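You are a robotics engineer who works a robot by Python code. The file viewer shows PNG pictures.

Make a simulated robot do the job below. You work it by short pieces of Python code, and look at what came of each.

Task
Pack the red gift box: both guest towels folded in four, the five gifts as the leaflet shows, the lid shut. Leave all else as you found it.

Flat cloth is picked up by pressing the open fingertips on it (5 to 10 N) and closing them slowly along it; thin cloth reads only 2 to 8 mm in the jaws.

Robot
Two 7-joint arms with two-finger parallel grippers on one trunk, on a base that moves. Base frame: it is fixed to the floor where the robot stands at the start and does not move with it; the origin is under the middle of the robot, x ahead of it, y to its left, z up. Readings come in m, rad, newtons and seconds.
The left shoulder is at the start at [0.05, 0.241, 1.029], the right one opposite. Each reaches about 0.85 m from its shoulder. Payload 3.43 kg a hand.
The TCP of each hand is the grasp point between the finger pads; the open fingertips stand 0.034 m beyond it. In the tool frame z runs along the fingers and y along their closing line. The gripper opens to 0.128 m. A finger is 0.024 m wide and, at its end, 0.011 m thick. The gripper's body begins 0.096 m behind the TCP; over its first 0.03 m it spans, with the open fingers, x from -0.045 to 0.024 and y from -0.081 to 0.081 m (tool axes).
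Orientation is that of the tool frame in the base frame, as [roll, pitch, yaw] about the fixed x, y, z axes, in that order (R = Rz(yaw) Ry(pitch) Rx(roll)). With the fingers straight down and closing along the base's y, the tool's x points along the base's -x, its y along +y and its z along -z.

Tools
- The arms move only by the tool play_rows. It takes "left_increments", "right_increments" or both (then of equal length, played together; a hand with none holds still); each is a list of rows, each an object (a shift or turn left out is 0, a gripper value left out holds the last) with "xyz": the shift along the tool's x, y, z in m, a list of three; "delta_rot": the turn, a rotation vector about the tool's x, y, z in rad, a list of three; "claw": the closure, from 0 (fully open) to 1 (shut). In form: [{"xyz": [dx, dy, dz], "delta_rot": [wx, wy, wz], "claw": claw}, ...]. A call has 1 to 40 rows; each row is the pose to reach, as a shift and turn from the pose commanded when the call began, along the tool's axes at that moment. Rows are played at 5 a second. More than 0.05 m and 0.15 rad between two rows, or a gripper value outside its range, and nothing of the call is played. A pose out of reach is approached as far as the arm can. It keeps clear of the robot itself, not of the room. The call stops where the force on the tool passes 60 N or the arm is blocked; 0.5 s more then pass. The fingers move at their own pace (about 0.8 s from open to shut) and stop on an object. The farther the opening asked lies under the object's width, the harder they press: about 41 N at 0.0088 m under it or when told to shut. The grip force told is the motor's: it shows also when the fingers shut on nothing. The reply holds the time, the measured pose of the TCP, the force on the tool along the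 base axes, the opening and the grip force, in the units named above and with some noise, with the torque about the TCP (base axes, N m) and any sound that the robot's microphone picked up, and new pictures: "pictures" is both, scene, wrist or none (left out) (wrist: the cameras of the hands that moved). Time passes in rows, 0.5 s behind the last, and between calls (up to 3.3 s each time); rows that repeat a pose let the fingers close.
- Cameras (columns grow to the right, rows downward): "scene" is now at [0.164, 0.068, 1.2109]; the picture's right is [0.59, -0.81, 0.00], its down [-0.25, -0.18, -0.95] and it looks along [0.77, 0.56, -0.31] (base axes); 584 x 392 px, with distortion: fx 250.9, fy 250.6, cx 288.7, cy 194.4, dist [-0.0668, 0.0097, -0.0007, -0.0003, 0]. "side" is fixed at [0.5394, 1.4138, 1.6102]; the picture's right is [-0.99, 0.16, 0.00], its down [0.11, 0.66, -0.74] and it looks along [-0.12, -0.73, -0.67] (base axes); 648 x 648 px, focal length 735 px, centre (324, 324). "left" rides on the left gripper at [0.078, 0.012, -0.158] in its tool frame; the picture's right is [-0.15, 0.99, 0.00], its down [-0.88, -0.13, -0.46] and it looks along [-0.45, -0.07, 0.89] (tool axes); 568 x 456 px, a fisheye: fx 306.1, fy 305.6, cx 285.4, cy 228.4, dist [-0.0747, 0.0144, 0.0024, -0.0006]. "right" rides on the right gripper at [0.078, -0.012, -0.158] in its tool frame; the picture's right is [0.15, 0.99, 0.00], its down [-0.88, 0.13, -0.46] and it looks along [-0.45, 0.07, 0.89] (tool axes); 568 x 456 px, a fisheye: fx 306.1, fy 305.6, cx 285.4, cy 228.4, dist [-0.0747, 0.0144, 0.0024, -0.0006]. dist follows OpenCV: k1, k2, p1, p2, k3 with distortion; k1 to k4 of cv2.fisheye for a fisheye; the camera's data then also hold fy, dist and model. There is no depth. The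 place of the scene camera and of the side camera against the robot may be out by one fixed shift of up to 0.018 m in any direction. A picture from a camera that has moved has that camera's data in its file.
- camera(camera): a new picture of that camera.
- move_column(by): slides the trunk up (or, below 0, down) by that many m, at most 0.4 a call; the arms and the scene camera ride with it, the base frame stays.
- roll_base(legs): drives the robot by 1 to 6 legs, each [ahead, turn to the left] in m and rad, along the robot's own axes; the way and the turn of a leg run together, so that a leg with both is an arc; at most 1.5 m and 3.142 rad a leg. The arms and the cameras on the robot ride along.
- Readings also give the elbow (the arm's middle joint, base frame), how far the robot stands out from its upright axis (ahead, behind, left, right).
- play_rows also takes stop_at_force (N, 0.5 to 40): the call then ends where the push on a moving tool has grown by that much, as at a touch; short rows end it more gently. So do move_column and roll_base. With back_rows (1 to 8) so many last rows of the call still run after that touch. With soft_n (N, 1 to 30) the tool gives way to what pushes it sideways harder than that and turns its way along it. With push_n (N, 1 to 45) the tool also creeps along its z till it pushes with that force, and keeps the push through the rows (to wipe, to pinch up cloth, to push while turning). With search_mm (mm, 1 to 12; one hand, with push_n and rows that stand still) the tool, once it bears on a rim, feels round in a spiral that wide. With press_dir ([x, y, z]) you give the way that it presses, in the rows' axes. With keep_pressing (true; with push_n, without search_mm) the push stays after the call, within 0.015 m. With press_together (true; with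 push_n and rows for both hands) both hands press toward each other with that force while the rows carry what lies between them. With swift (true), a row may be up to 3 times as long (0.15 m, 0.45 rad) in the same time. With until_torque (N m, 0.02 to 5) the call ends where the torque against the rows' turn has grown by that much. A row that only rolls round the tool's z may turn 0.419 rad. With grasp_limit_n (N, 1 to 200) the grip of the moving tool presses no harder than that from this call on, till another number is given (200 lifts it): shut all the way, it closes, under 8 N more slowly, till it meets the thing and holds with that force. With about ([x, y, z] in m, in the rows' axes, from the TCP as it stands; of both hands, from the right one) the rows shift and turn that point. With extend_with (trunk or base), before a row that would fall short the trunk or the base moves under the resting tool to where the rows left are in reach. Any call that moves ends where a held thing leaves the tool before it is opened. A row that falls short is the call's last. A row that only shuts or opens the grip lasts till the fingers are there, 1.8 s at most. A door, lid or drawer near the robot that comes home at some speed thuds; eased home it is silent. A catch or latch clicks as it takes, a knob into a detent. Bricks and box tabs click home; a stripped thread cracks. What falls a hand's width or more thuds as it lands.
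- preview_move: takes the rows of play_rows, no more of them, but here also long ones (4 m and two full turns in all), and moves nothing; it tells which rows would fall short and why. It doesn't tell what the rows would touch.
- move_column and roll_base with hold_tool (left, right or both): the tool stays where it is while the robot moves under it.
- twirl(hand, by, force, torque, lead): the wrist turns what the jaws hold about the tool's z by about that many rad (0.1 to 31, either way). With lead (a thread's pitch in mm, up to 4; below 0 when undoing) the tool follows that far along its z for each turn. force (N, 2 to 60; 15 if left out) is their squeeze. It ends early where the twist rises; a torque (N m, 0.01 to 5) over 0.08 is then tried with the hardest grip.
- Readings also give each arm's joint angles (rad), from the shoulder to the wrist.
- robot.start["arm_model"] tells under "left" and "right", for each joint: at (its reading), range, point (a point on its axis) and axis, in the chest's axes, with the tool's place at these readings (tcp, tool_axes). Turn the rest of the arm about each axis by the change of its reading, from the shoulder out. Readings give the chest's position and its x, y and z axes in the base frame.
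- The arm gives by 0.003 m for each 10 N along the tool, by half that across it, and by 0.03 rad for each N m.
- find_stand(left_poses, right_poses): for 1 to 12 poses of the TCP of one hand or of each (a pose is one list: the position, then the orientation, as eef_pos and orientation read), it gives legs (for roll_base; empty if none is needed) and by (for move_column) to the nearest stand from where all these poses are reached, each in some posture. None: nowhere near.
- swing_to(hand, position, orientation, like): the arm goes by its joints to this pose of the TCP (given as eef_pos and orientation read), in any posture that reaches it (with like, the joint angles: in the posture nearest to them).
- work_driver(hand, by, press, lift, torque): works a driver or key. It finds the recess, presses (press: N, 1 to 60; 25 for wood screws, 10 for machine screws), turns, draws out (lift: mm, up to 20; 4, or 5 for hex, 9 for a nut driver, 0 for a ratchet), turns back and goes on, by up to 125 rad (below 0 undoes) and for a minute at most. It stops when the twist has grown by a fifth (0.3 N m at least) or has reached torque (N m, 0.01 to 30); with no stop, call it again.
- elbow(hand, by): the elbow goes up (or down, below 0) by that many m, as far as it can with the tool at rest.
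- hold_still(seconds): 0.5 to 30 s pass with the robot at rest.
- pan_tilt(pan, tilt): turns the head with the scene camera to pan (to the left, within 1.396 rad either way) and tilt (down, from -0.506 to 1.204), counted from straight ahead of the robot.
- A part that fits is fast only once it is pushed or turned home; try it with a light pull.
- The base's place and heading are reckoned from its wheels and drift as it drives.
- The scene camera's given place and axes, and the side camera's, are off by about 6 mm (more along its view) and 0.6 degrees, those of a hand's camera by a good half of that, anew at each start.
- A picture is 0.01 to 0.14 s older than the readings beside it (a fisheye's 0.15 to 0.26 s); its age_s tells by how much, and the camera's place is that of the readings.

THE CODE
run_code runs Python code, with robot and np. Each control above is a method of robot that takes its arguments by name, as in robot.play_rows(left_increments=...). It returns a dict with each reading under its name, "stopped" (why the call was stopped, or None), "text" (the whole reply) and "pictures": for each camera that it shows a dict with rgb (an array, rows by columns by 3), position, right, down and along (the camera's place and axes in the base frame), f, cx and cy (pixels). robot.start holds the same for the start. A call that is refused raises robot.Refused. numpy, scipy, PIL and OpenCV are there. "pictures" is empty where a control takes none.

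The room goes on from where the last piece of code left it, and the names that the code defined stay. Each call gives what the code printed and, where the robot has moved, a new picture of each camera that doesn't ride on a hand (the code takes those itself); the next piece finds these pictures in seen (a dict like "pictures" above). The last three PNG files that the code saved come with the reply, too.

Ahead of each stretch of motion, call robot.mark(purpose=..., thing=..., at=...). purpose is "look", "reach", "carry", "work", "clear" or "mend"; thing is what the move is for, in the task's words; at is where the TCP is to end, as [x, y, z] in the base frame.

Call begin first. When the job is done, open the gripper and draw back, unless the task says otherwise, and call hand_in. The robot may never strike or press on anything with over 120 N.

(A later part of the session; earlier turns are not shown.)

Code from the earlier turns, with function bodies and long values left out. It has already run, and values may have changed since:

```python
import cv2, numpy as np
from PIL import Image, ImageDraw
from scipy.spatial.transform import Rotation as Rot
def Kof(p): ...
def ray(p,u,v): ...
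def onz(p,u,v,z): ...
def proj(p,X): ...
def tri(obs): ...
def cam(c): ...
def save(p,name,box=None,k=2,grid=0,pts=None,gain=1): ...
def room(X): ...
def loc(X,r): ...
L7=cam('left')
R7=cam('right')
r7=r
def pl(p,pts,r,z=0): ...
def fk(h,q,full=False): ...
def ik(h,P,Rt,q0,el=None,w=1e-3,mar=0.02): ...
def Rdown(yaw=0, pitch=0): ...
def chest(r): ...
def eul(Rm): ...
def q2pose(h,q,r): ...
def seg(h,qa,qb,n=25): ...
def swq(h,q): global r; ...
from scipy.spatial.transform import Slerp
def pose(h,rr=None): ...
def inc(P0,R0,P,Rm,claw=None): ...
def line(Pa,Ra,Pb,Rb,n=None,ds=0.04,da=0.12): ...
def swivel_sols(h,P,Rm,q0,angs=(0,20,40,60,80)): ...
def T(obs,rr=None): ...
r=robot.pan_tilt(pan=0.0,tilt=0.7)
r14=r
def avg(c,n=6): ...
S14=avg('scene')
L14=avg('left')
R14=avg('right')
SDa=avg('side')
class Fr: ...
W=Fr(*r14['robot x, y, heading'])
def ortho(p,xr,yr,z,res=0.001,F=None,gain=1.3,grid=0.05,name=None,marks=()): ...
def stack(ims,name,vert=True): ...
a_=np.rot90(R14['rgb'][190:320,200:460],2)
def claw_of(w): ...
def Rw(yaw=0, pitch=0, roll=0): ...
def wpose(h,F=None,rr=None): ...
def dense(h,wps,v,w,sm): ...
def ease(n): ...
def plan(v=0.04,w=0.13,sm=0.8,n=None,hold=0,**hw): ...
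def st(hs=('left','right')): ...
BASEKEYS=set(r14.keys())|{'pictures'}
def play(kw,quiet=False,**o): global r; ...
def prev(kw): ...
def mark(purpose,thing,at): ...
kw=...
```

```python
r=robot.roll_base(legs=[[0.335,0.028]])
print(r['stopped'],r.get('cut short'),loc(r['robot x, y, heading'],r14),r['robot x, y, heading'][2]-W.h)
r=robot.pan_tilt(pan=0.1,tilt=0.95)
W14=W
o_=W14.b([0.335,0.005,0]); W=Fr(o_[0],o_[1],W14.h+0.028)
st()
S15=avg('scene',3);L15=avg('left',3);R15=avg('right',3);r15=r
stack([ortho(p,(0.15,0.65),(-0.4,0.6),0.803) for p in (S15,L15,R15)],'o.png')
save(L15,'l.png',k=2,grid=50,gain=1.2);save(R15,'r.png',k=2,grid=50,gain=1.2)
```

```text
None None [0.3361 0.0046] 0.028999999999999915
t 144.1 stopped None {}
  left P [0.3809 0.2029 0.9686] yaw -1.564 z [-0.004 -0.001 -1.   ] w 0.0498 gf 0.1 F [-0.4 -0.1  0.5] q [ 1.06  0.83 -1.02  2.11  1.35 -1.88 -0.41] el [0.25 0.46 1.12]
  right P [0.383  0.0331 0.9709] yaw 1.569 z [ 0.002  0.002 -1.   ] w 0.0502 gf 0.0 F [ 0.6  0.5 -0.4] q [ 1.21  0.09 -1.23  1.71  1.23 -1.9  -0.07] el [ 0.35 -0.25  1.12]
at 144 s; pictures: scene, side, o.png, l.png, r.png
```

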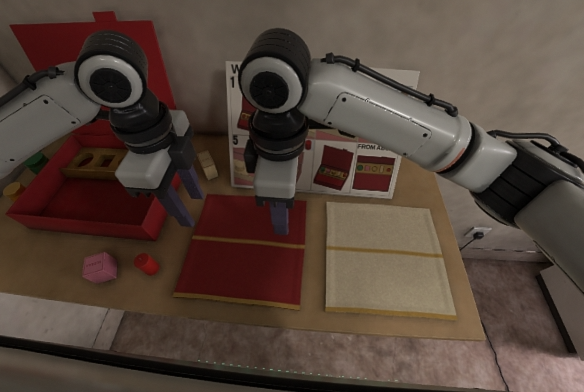

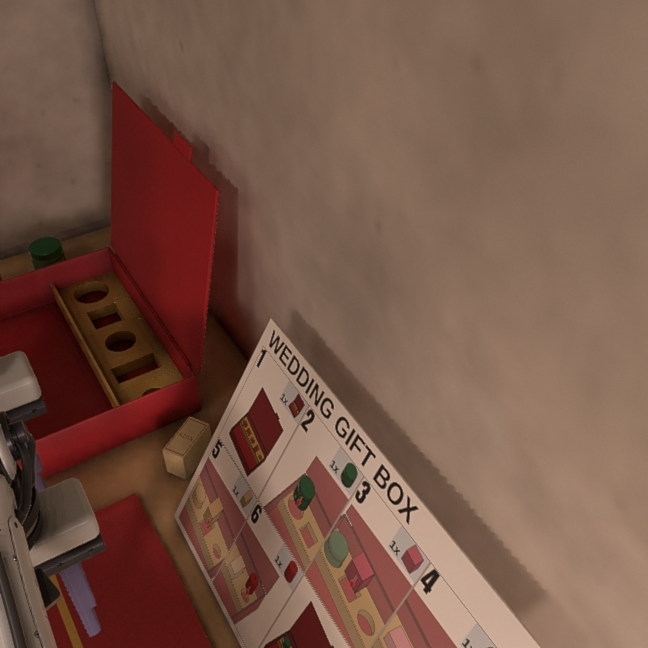

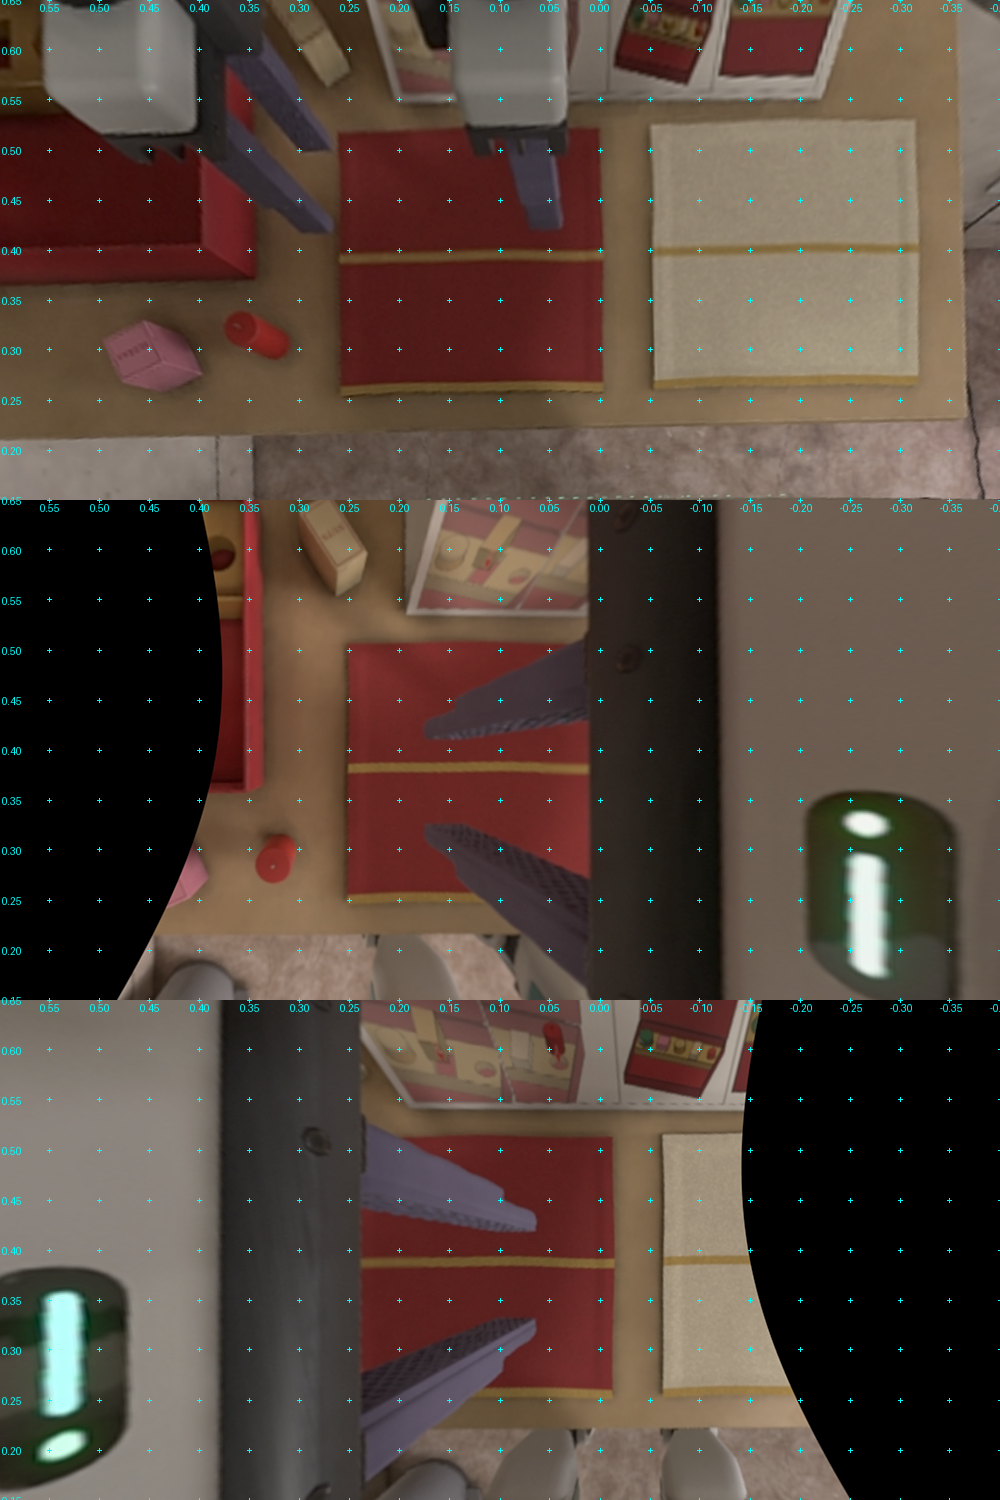

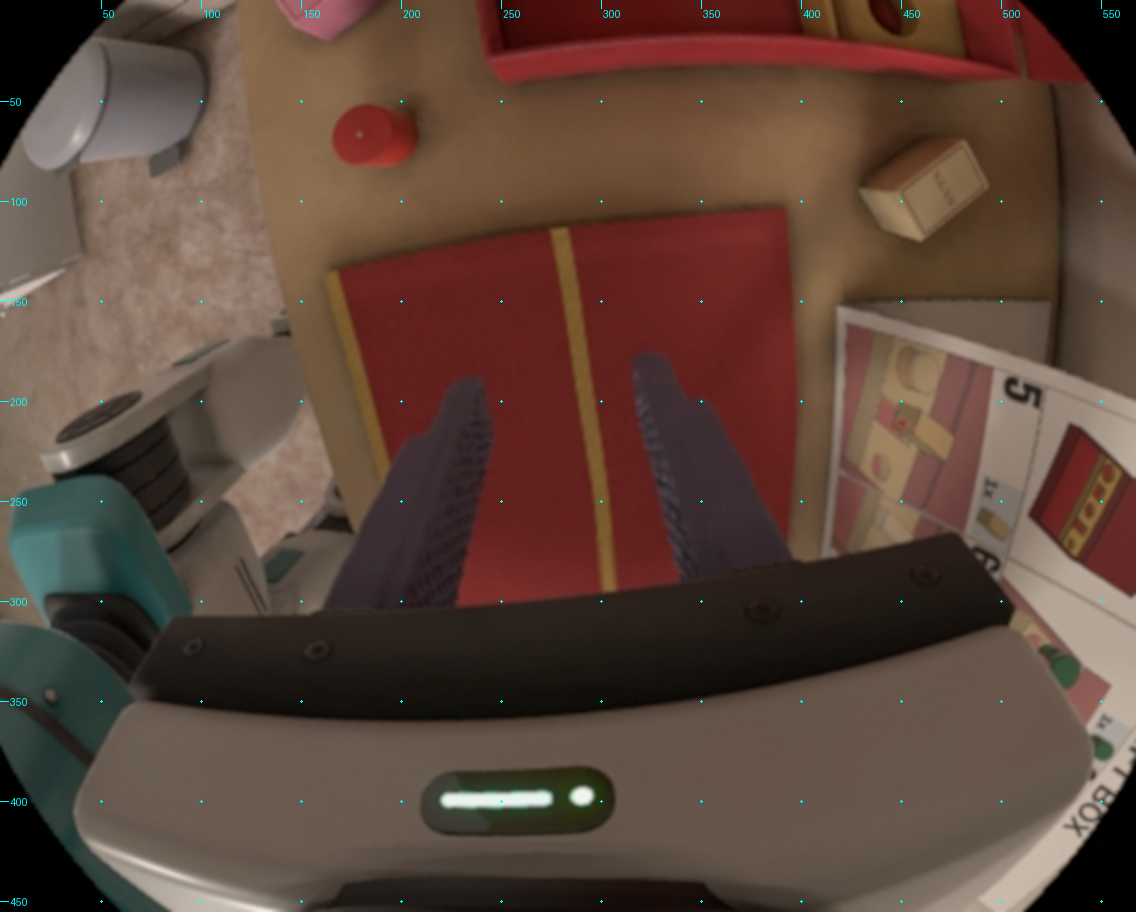

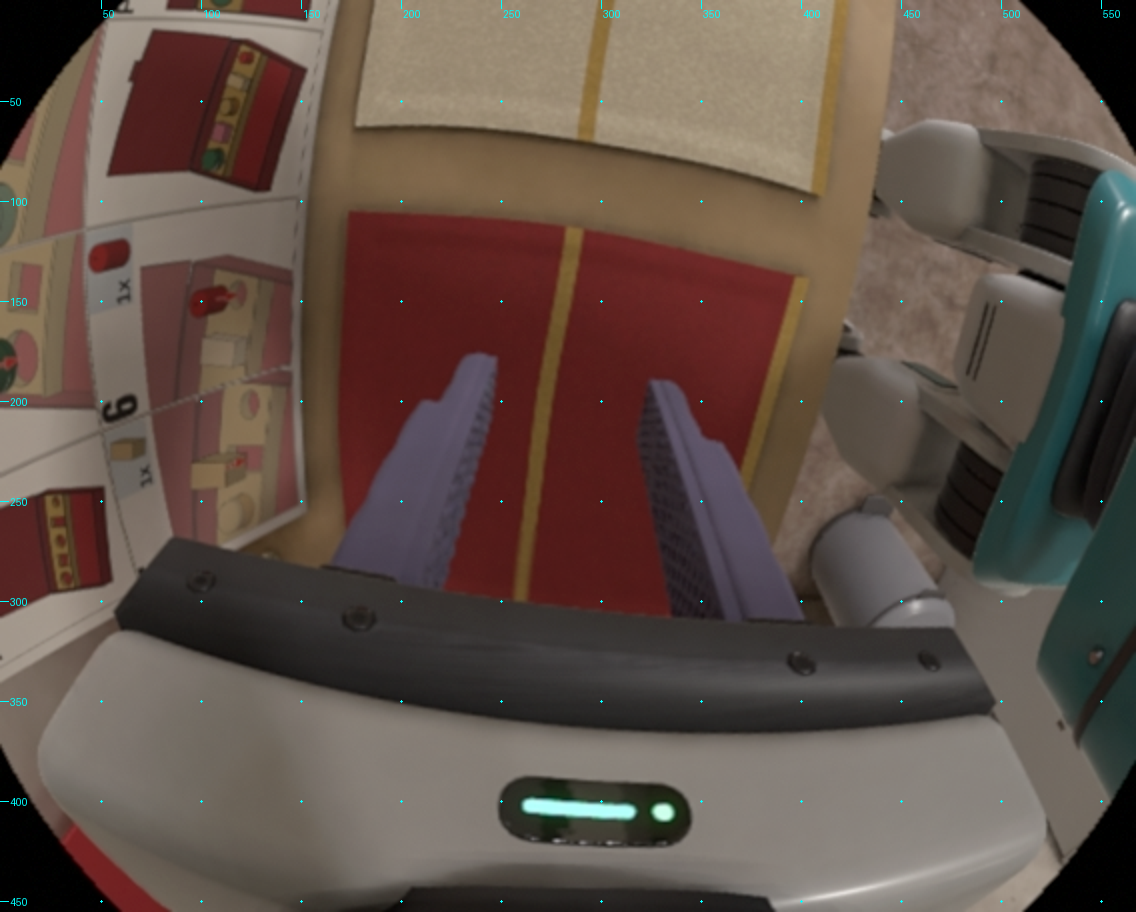

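```python
mark("reach","the red guest towel, its middle line",[0.38,0.2045,0.84])
kw=plan(v=0.035,left=[([0.379,0.2045,0.855],Rw(-np.pi/2))],right=[([0.384,0.0345,0.855],Rw(np.pi/2))],n=5)
play(kw)
L16=avg('left',3);R16=avg('right',3);r16=r
stack([ortho(p,(0.22,0.54),(-0.08,0.32),0.803,res=0.0005,grid=0.02,marks=[wpose(h)[0]]) for p,h in ((L16,'left'),(R16,'right'))],'o.png')
```

```text
t 145.5 stopped None {"left joints allow a turn about the tool's z of": [2.618, -3.665], "right joints allow a turn about the tool's z of": [3.491, -2.967]}
  left P [0.3808 0.2071 0.8554] yaw -1.572 z [ 0.001  0.003 -1.   ] w 0.0498 gf 0.1 F [0.9 0.  0.7] q [ 0.9   0.85 -1.21  2.03  1.11 -1.61 -0.49] el [0.22 0.46 1.09]
  right P [0.3817 0.0331 0.8557] yaw 1.571 z [ 0.002  0.    -1.   ] w 0.0502 gf 0.1 F [-0.5  0.2 -0.2] q [ 1.12  0.14 -1.49  1.62  1.13 -1.61 -0.11] el [ 0.33 -0.27  1.09]
at 146 s; pictures: scene, side, o.png
```

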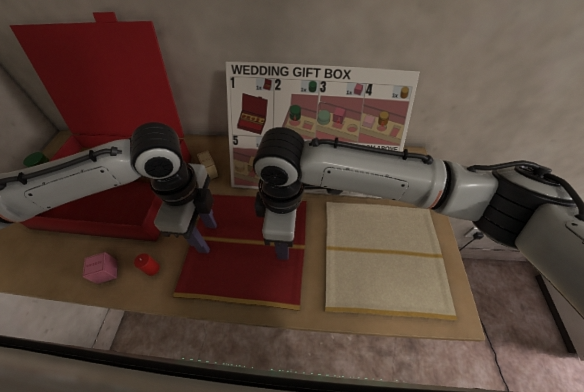

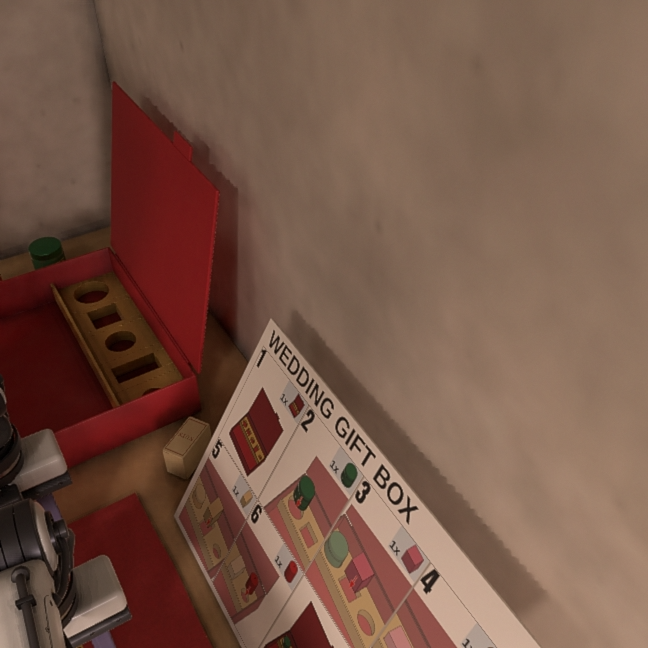

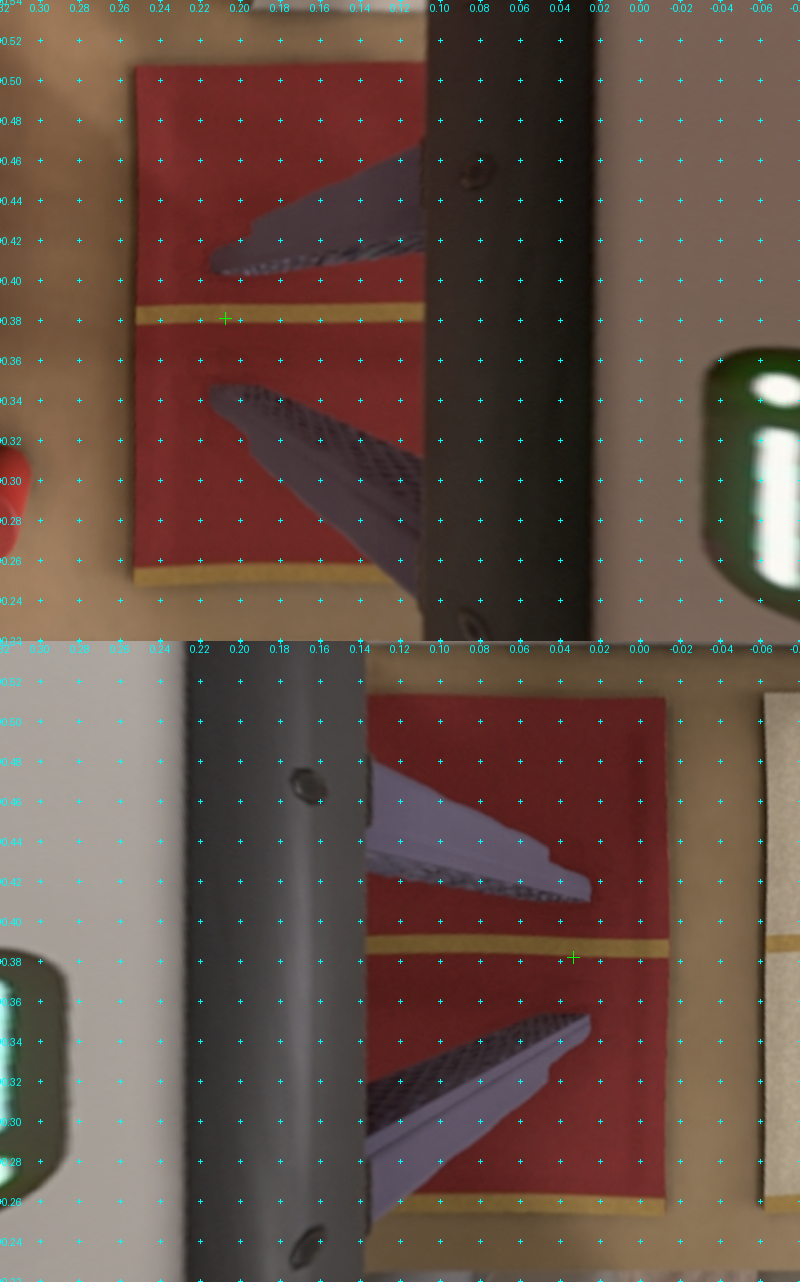

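```python
kw=plan(v=0.008,left=[([0.383,0.2055,0.828],Rw(-np.pi/2))],right=[([0.3825,0.0335,0.828],Rw(np.pi/2))],n=5)
play(kw,stop_at_force=3)
print(r['text'])
```

```text
t 147.2 stopped stopped in row 4 (left hand): the force on the tool changed by as much as was asked; the commanded pose now lies on the row's line, as far along as the tool got {"left joints allow a turn about the tool's z of": [2.618, -3.84], "right joints allow a turn about the tool's z of": [3.491, -2.967], 'stopped in row 4 (left hand)': "the force on the tool changed by as much as was asked; the commanded pose now lies on the row's line, as far along as the tool got"}
  left P [0.3825 0.2034 0.8376] yaw -1.572 z [ 0.003  0.003 -1.   ] w 0.0498 gf 0.0 F [-0.5 -0.1  1.6] q [ 0.87  0.84 -1.23  2.    1.08 -1.57 -0.5 ] el [0.22 0.46 1.08]
  right P [0.3845 0.0345 0.8386] yaw 1.569 z [ 0.004  0.002 -1.   ] w 0.0502 gf 0.1 F [0.  0.5 1.4] q [ 1.1   0.13 -1.5   1.59  1.1  -1.58 -0.12] el [ 0.33 -0.26  1.08]
time_s: 147.2
left_eef_pos: [0.642, 0.8962, 0.8376]
left_orientation: [3.139, -0.003, -1.144]
left_ft_force: [0.4, 0.3, 1.6]
left_wrist_torque: [0.01, -0.02, 0.0]
left_gripper_width: 0.0498
left_gripper_force: 0.0
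left_joint angles: [0.873, 0.836, -1.229, 1.995, 1.075, -1.574, -0.501]
left_elbow: [0.8941, 0.7298, 1.0823]
right_eef_pos: [0.5702, 1.049, 0.8386]
right_orientation: [-3.138, 0.002, 1.997]
right_ft_force: [0.2, -0.5, 1.4]
right_wrist_torque: [-0.01, 0.02, 0.02]
right_gripper_width: 0.0502
right_gripper_force: 0.1
right_joint angles: [1.098, 0.131, -1.504, 1.593, 1.1, -1.581, -0.122]
right_elbow: [0.4975, 1.3398, 1.0787]
left joints allow a turn about the tool's z of: [2.618, -3.84]
right joints allow a turn about the tool's z of: [3.491, -2.967]
trunk travel left (down, up): [-0.392, 0.009]
robot x, y, heading: [0.9041, 1.2396, -2.713]
stands out: [0.447, 0.28, 0.525, 0.313]
chest position: [0.9041, 1.2415, 1.2201]
chest axes: [[-0.9076, -0.4199, 0.0002], [0.4199, -0.9076, 0.0001], [0.0002, 0.0002, 1.0]]
head pan, tilt: [0.098, 0.948]
stopped in row 4 (left hand): the force on the tool changed by as much as was asked; the commanded pose now lies on the row's line, as far along as the tool got
at 147 s; pictures: scene, side
```

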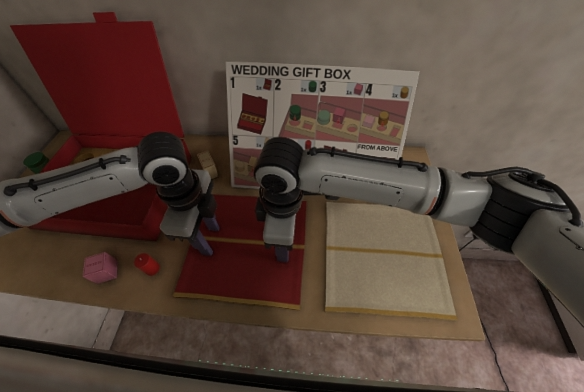

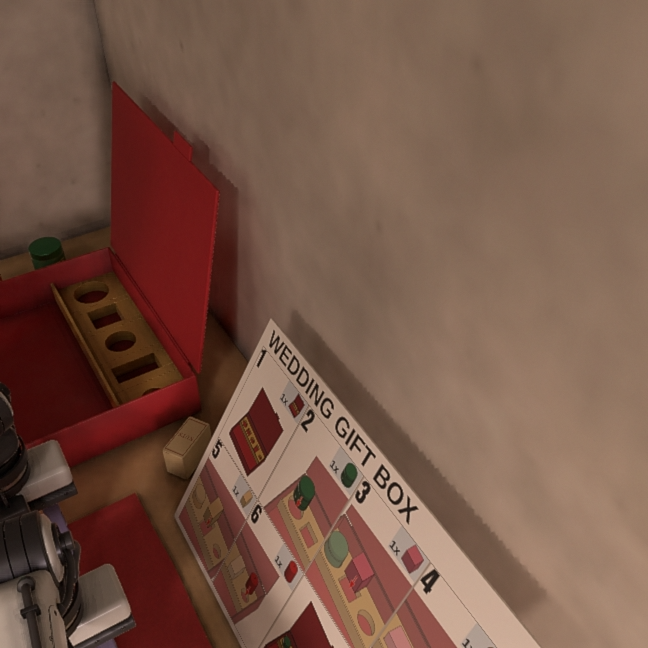

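```python
def pinch_rows(w0,still=4,n=10,end=2):
    c0=claw_of(w0)
    return [{'claw':c0} for _ in range(still)]+[{'claw':float(c0+(1-c0)*(i+1)/n)} for i in range(n)]+[{'claw':1.0} for _ in range(end)]
mark("work","fold the red guest towel in half: pinch its middle line",[0.383,0.204,0.836])
play(dict(left_increments=pinch_rows(0.05),right_increments=pinch_rows(0.05)),push_n=7)
L17=cam('left');R17=cam('right')
save(L17,'l.png',k=1.6,gain=1.4);save(R17,'r.png',k=1.6,gain=1.4);save(cam('scene'),'s.png',box=(130,130,370,330),k=4,gain=1.5)
```

```text
t 155.9 stopped None {'left_mean force': [-0.07, -0.57, 6.49], 'right_mean force': [0.02, -0.37, 6.61], "left joints allow a turn about the tool's z of": [2.618, -3.84], "right joints allow a turn about the tool's z of": [3.665, -2.967]}
  left P [0.3827 0.2029 0.8384] yaw -1.575 z [ 0.003  0.003 -1.   ] w 0.0059 gf 7.2 F [ 0.8 -0.   7.4] q [ 0.87  0.83 -1.23  1.99  1.08 -1.57 -0.51] el [0.22 0.46 1.08]
  right P [0.3819 0.0343 0.8382] yaw 1.577 z [ 0.002  0.002 -1.   ] w 0.0043 gf 26.1 F [0.3 0.4 7. ] q [ 1.09  0.13 -1.5   1.59  1.1  -1.58 -0.13] el [ 0.33 -0.26  1.08]
at 156 s; pictures: scene, side, l.png, r.png, s.png
```

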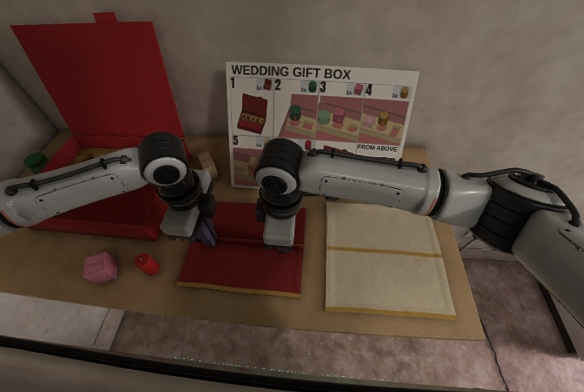

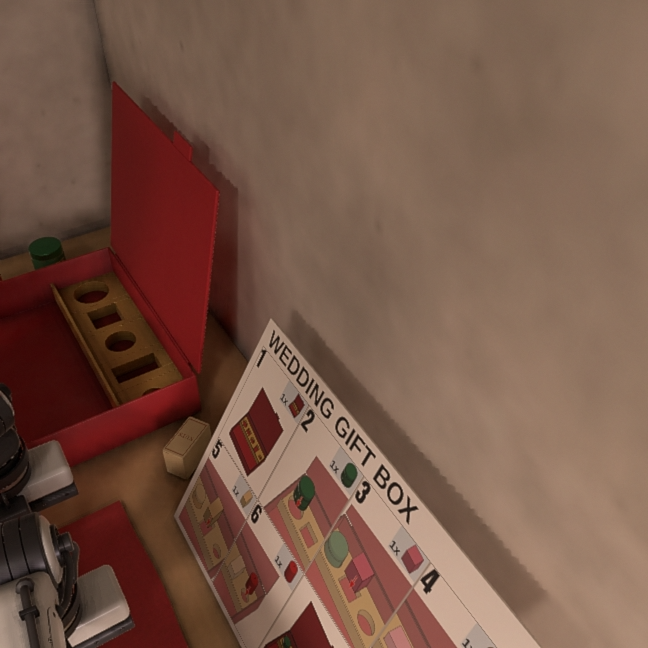

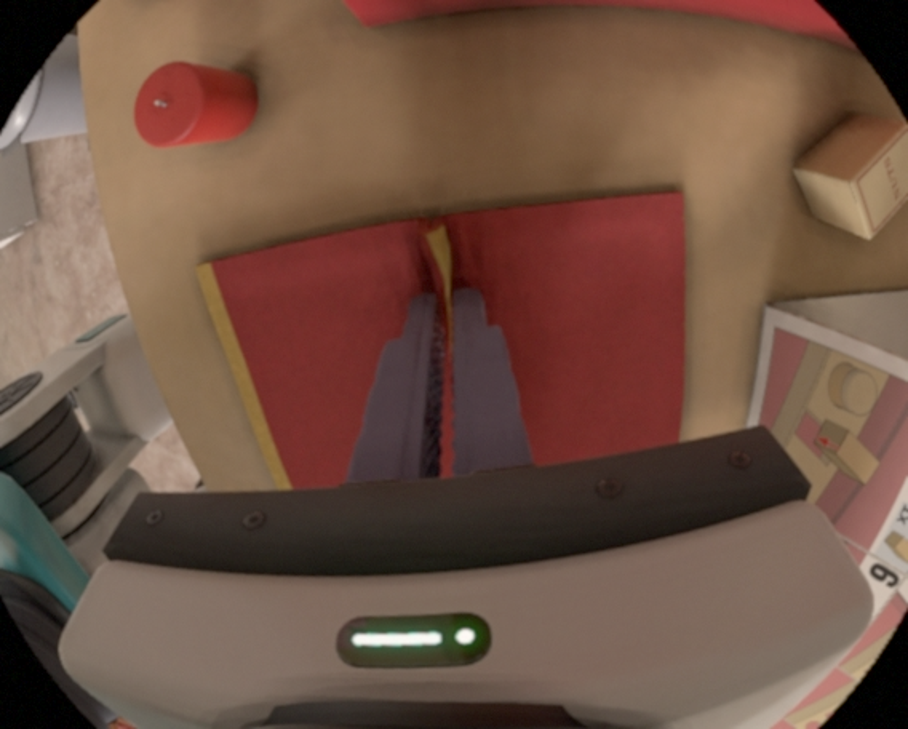

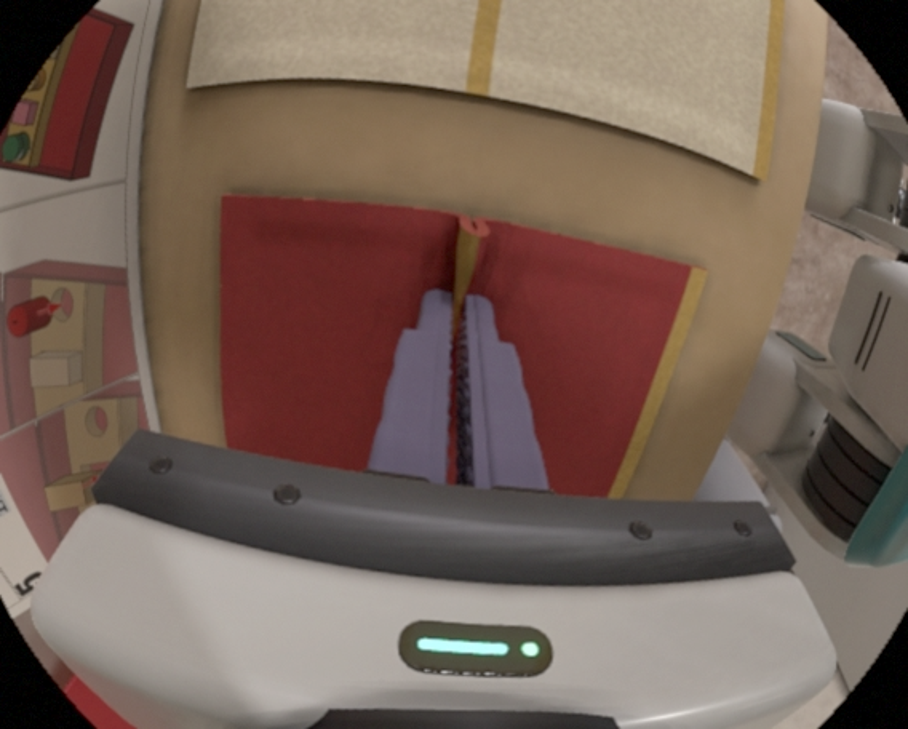

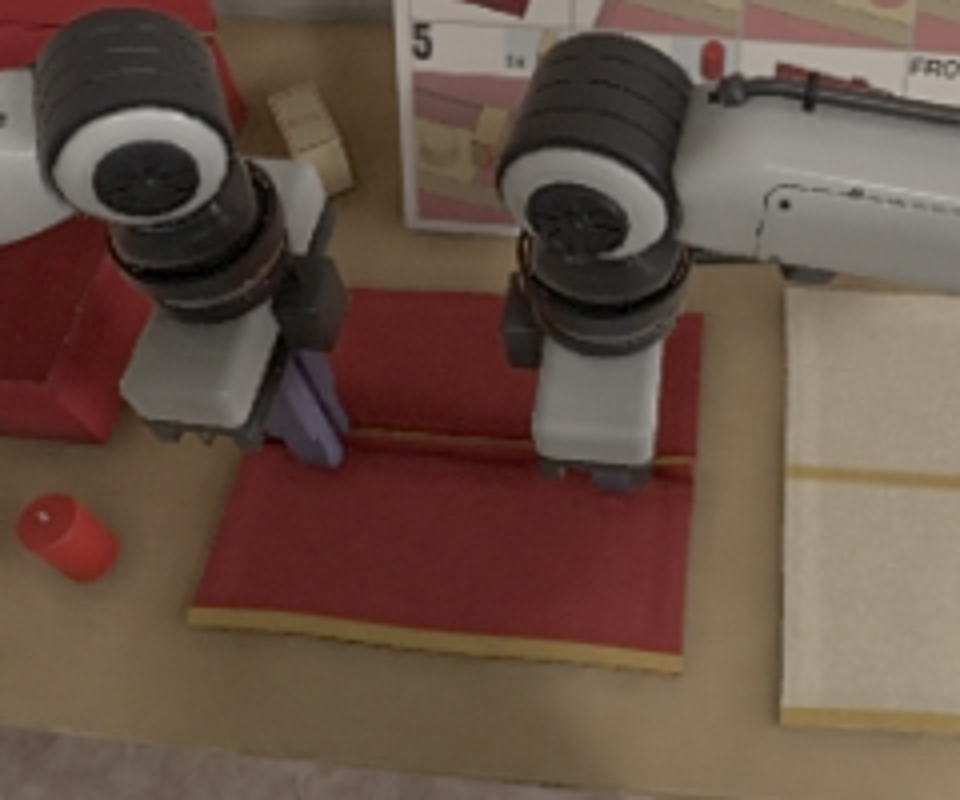

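```python
mark("work","fold the red guest towel in half: lift it by its middle line",[0.42,0.204,0.965])
kw=plan(v=0.02,left=[([0.383,0.204,0.90],None,1),([0.42,0.204,0.965],Rw(-np.pi/2),1)],right=[([0.383,0.0335,0.90],None,1),([0.42,0.0335,0.965],Rw(np.pi/2),1)])
play(kw)
def look(hs=('left','right'),box=(130,100,400,330),k=3.5):
    ims=[]
    for h in hs:
        p=cam(h); globals()['C'+h[0].upper()]=p
        ims.append(Image.fromarray((255*(p['rgb']/255.)**(1/1.4)).astype(np.uint8)).crop((60,0,508,330)).resize((784,578),Image.BICUBIC))
    if ims: stack(ims,'h.png',vert=False)
    global CS
    CS=cam('scene'); save(CS,'s.png',box=box,k=k,gain=1.5)
look()
```

```text
t 158.2 stopped None {"left joints allow a turn about the tool's z of": [2.443, -3.491], "right joints allow a turn about the tool's z of": [3.142, -2.793]}
  left P [0.4184 0.2057 0.9607] yaw -1.569 z [ 0.001 -0.002 -1.   ] w 0.0058 gf 5.5 F [ 0.  -1.7 -0.9] q [ 1.12  0.8  -1.1   1.96  1.34 -1.81 -0.51] el [0.26 0.45 1.13]
  right P [0.4218 0.0341 0.96  ] yaw 1.568 z [ 0.003 -0.001 -1.   ] w 0.0043 gf 26.2 F [ 1.   0.9 -0.6] q [ 1.29  0.1  -1.32  1.56  1.28 -1.78 -0.17] el [ 0.35 -0.26  1.14]
at 159 s; pictures: scene, side, h.png, s.png
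```

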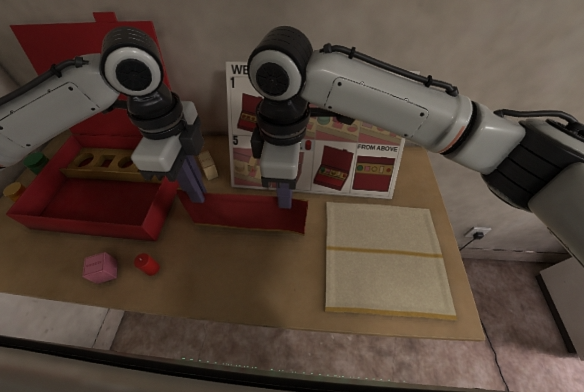

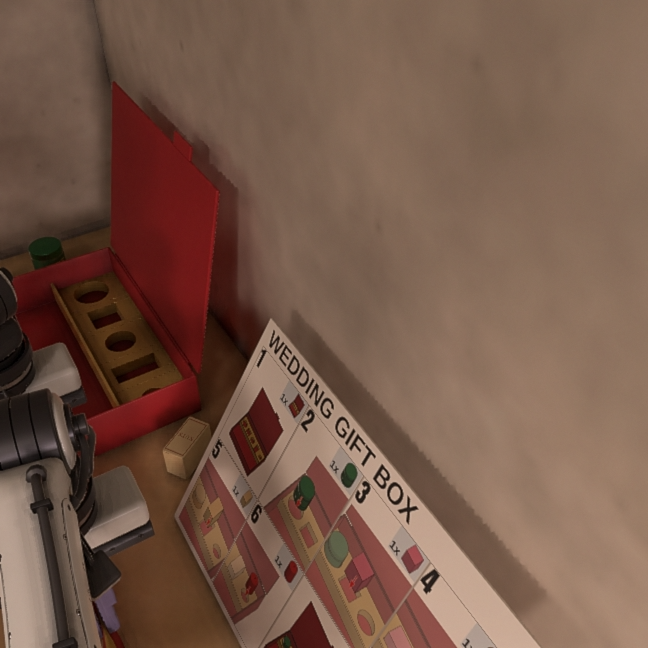

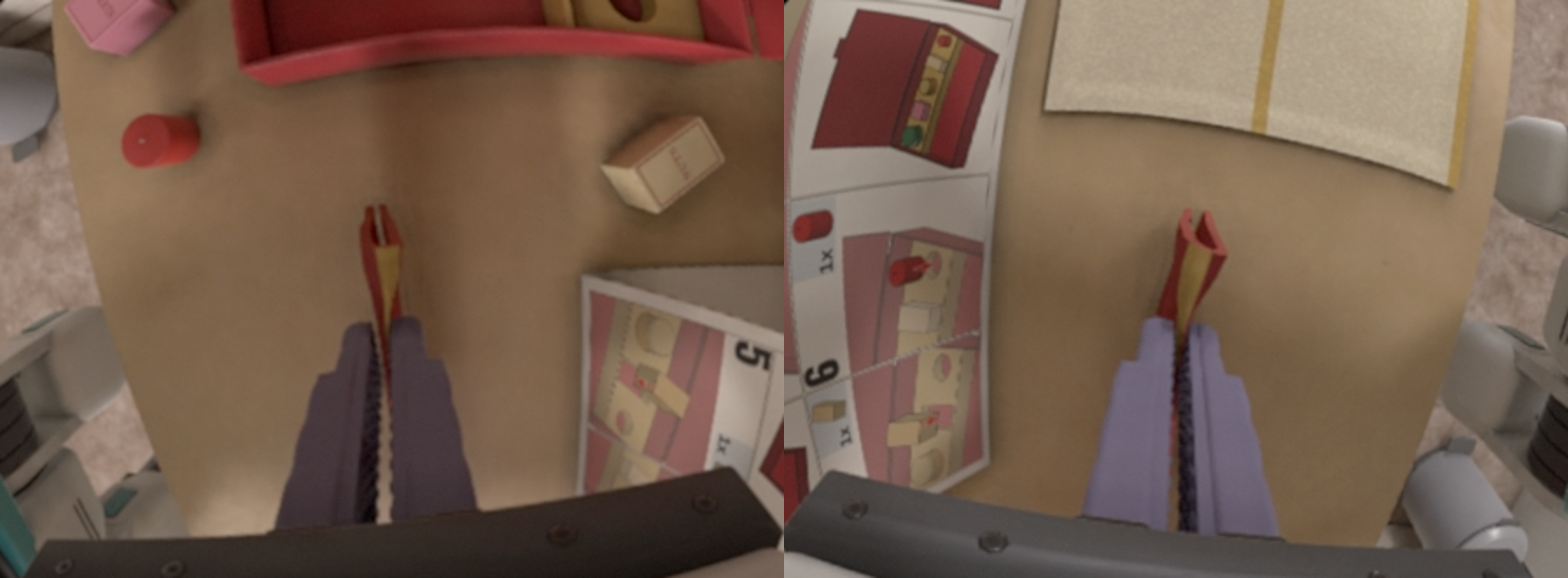

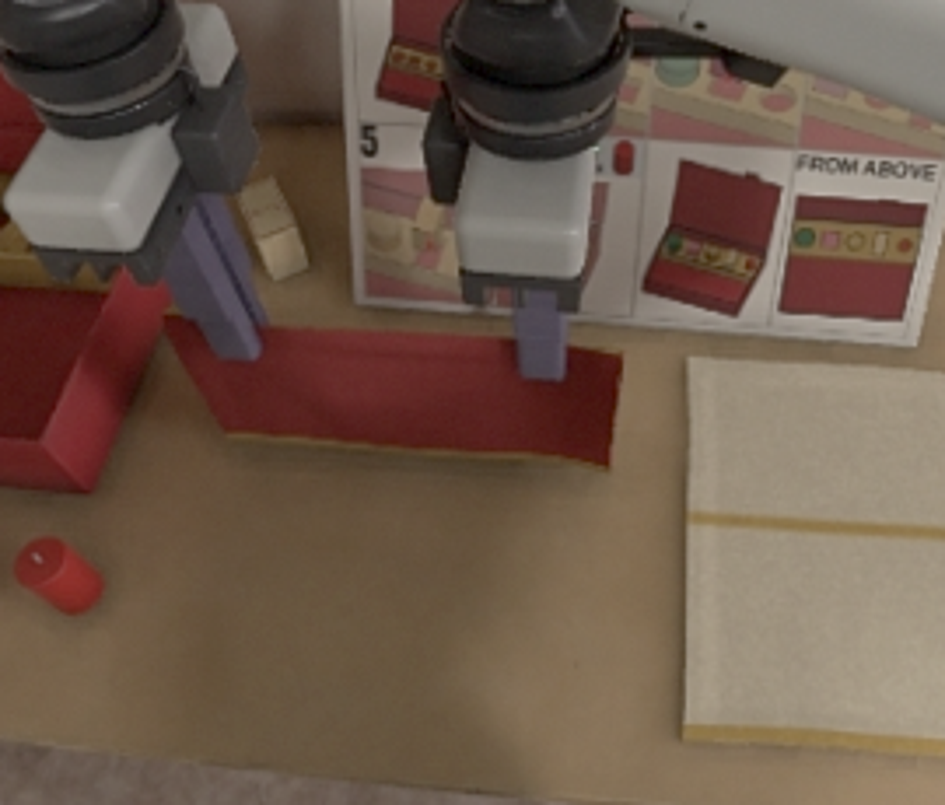

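```python
ZT=0.800
def tip(P,Rm,c=None): return (np.array(P,float)-0.034*Rm[:,2],Rm,c)
def lay_x(y,yaw,x0=0.50):
    return [tip([x0,y,ZT+0.125],Rw(yaw,0.0),1),tip([x0-0.003,y,ZT+0.105],Rw(yaw,0.05),1),tip([x0-0.027,y,ZT+0.090],Rw(yaw,0.15),1),
            tip([x0-0.057,y,ZT+0.068],Rw(yaw,0.28),1),tip([x0-0.085,y,ZT+0.042],Rw(yaw,0.4),1),tip([x0-0.115,y,ZT+0.019],Rw(yaw,0.5),1)]
kw=plan(v=0.016,w=0.08,sm=0.6,left=lay_x(0.204,-np.pi/2),right=lay_x(0.0335,np.pi/2),hold=1)
if 'every' in prev(kw):
    mark("work","fold the red guest towel in half: lay it flat",[0.369,0.204,0.849])
    play(kw); look()
```

```text
19 rows: every row is in reach
t 163.7 stopped None {"left joints allow a turn about the tool's z of": [3.491, -4.363], "right joints allow a turn about the tool's z of": [3.142, -3.665]}
  left P [0.3689 0.2045 0.8491] yaw -1.570 z [ 0.476  0.003 -0.88 ] w 0.0058 gf 6.0 F [ 1.  -0.8  1.3] q [ 0.71  1.   -1.36  2.37  0.39 -1.42 -0.19] el [0.17 0.49 1.09]
  right P [0.3667 0.0337 0.8484] yaw 1.571 z [ 0.476 -0.001 -0.88 ] w 0.0042 gf 25.8 F [-0.5  0.7  0. ] q [ 1.09  0.12 -1.74  1.93  0.56 -1.68  0.28] el [ 0.32 -0.26  1.08]
at 164 s; pictures: scene, side, h.png, s.png
```

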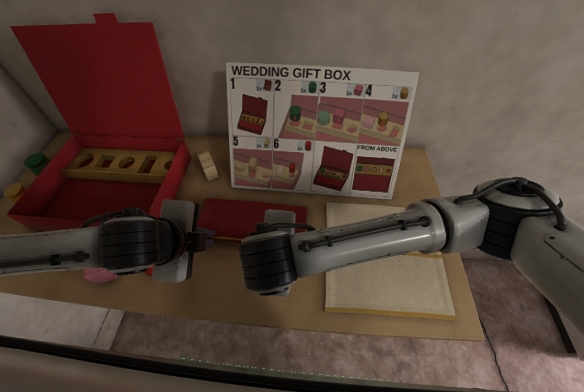

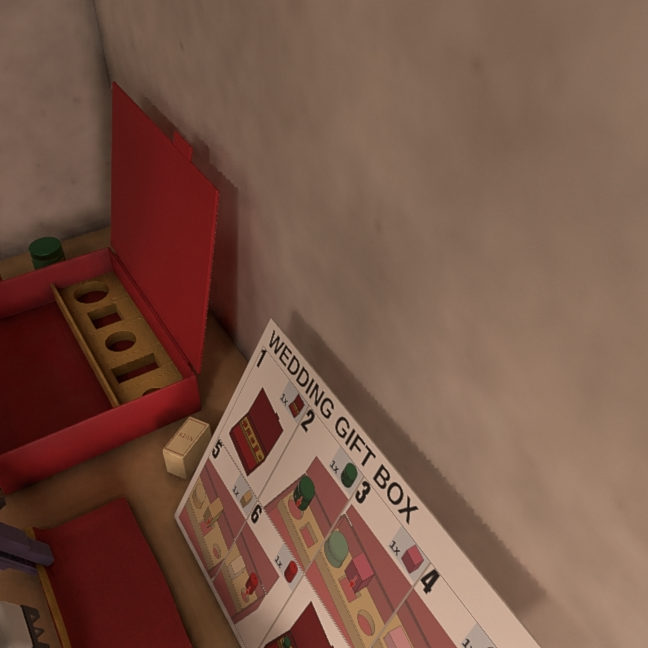

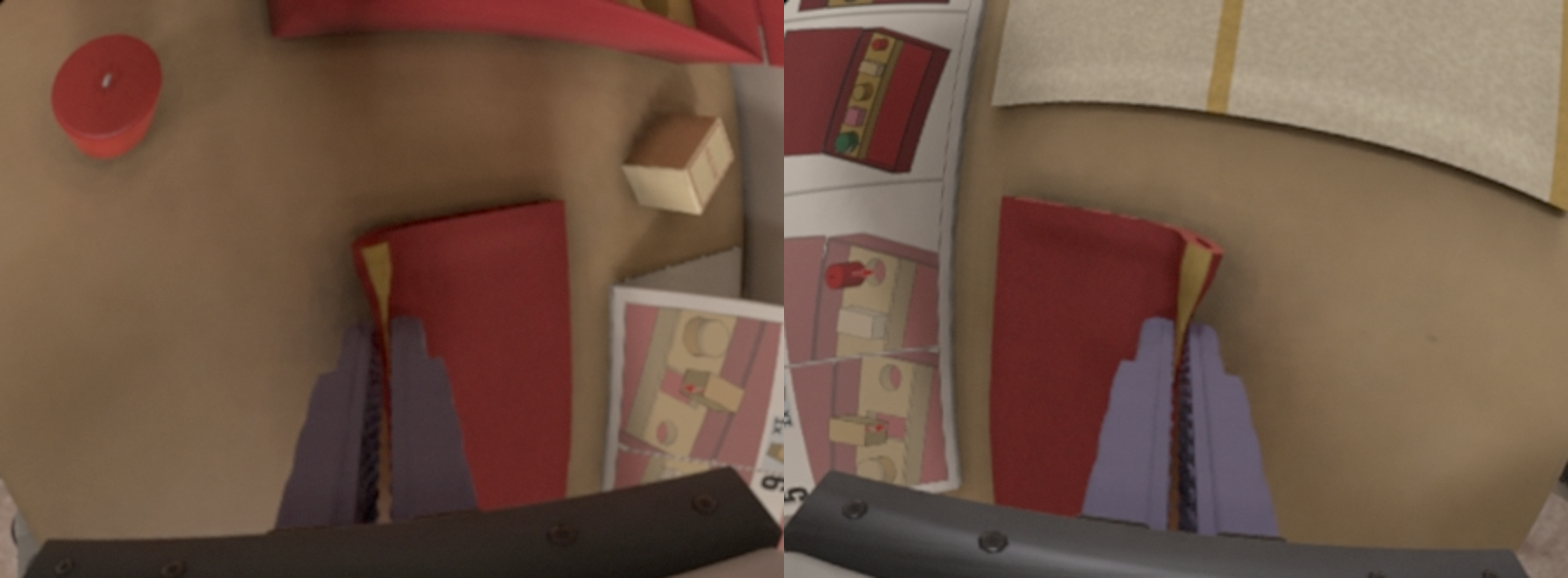

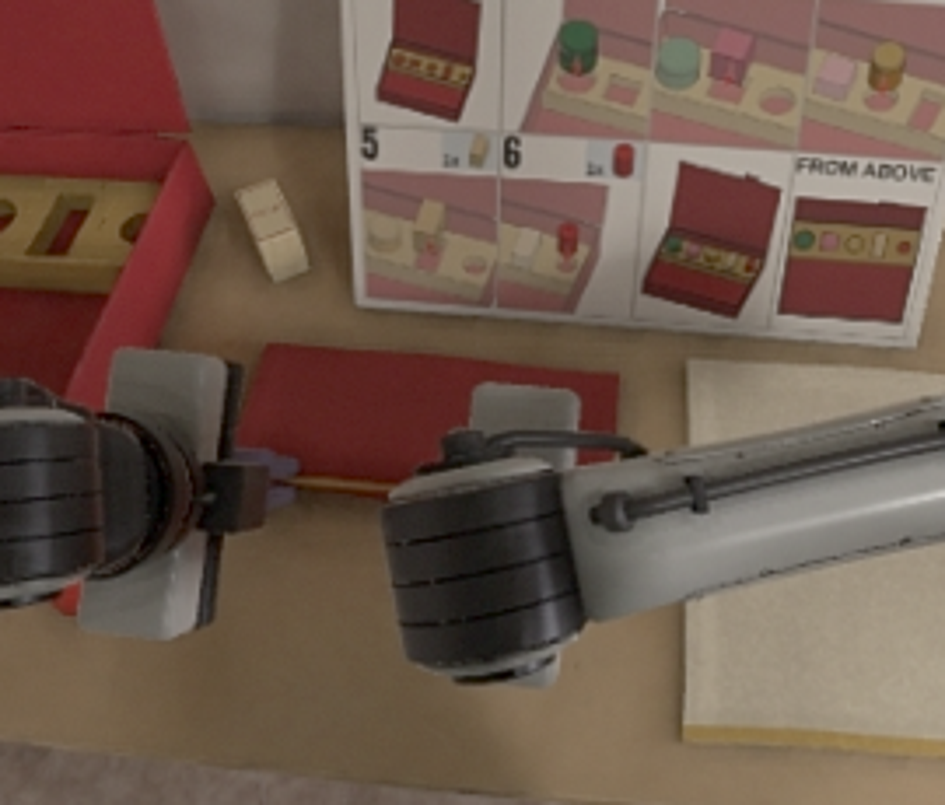

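```python
def release_x(y,yaw):
    return [tip([0.383,y,ZT+0.020],Rw(yaw,0.5),claw_of(0.024))]
mark("clear","the red guest towel, folded in half",[0.40,0.12,0.92])
play(plan(n=2,left=release_x(0.204,-np.pi/2),right=release_x(0.0335,np.pi/2)),quiet=True)
kw=plan(v=0.035,sm=0.8,left=[tip([0.358,0.204,ZT+0.055],Rw(-np.pi/2,0.45)),tip([0.37,0.20,ZT+0.10],Rw(-np.pi/2,0.2)),([0.42,0.125,0.92],Rw(0),claw_of(0.06))],
        right=[tip([0.358,0.0335,ZT+0.055],Rw(np.pi/2,0.45)),tip([0.37,-0.03,ZT+0.10],Rw(np.pi/2,0.2)),([0.385,-0.275,0.96],Rw(np.pi/2),claw_of(0.05))])
if 'every' in prev(kw):
    play(kw); look()
    stack([ortho(p,(0.30,0.56),(-0.06,0.30),0.806,res=0.0005,grid=0.02,marks=[wpose('left')[0]]) for p in (CL,CS)],'o.png',vert=False)
```

```text
18 rows: every row is in reach
t 168.7 stopped None {"left joints allow a turn about the tool's z of": [4.189, -1.92], "right joints allow a turn about the tool's z of": [3.491, -2.443]}
  left P [0.4195 0.1243 0.9193] yaw 0.005 z [-0.001  0.003 -1.   ] w 0.0594 gf 0.1 F [1.1 0.  0.1] q [ 1.07  0.56 -1.18  1.87  1.19 -1.79  1.19] el [0.29 0.39 1.1 ]
  right P [ 0.3825 -0.2741  0.9639] yaw 1.567 z [ 0.012  0.002 -1.   ] w 0.0503 gf 0.0 F [ 0.6  0.6 -0.1] q [ 1.25  1.12 -1.27  2.13  1.45 -1.64 -0.58] el [ 0.2  -0.51  1.18]
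at 169 s; pictures: scene, side, h.png, s.png, o.png
```

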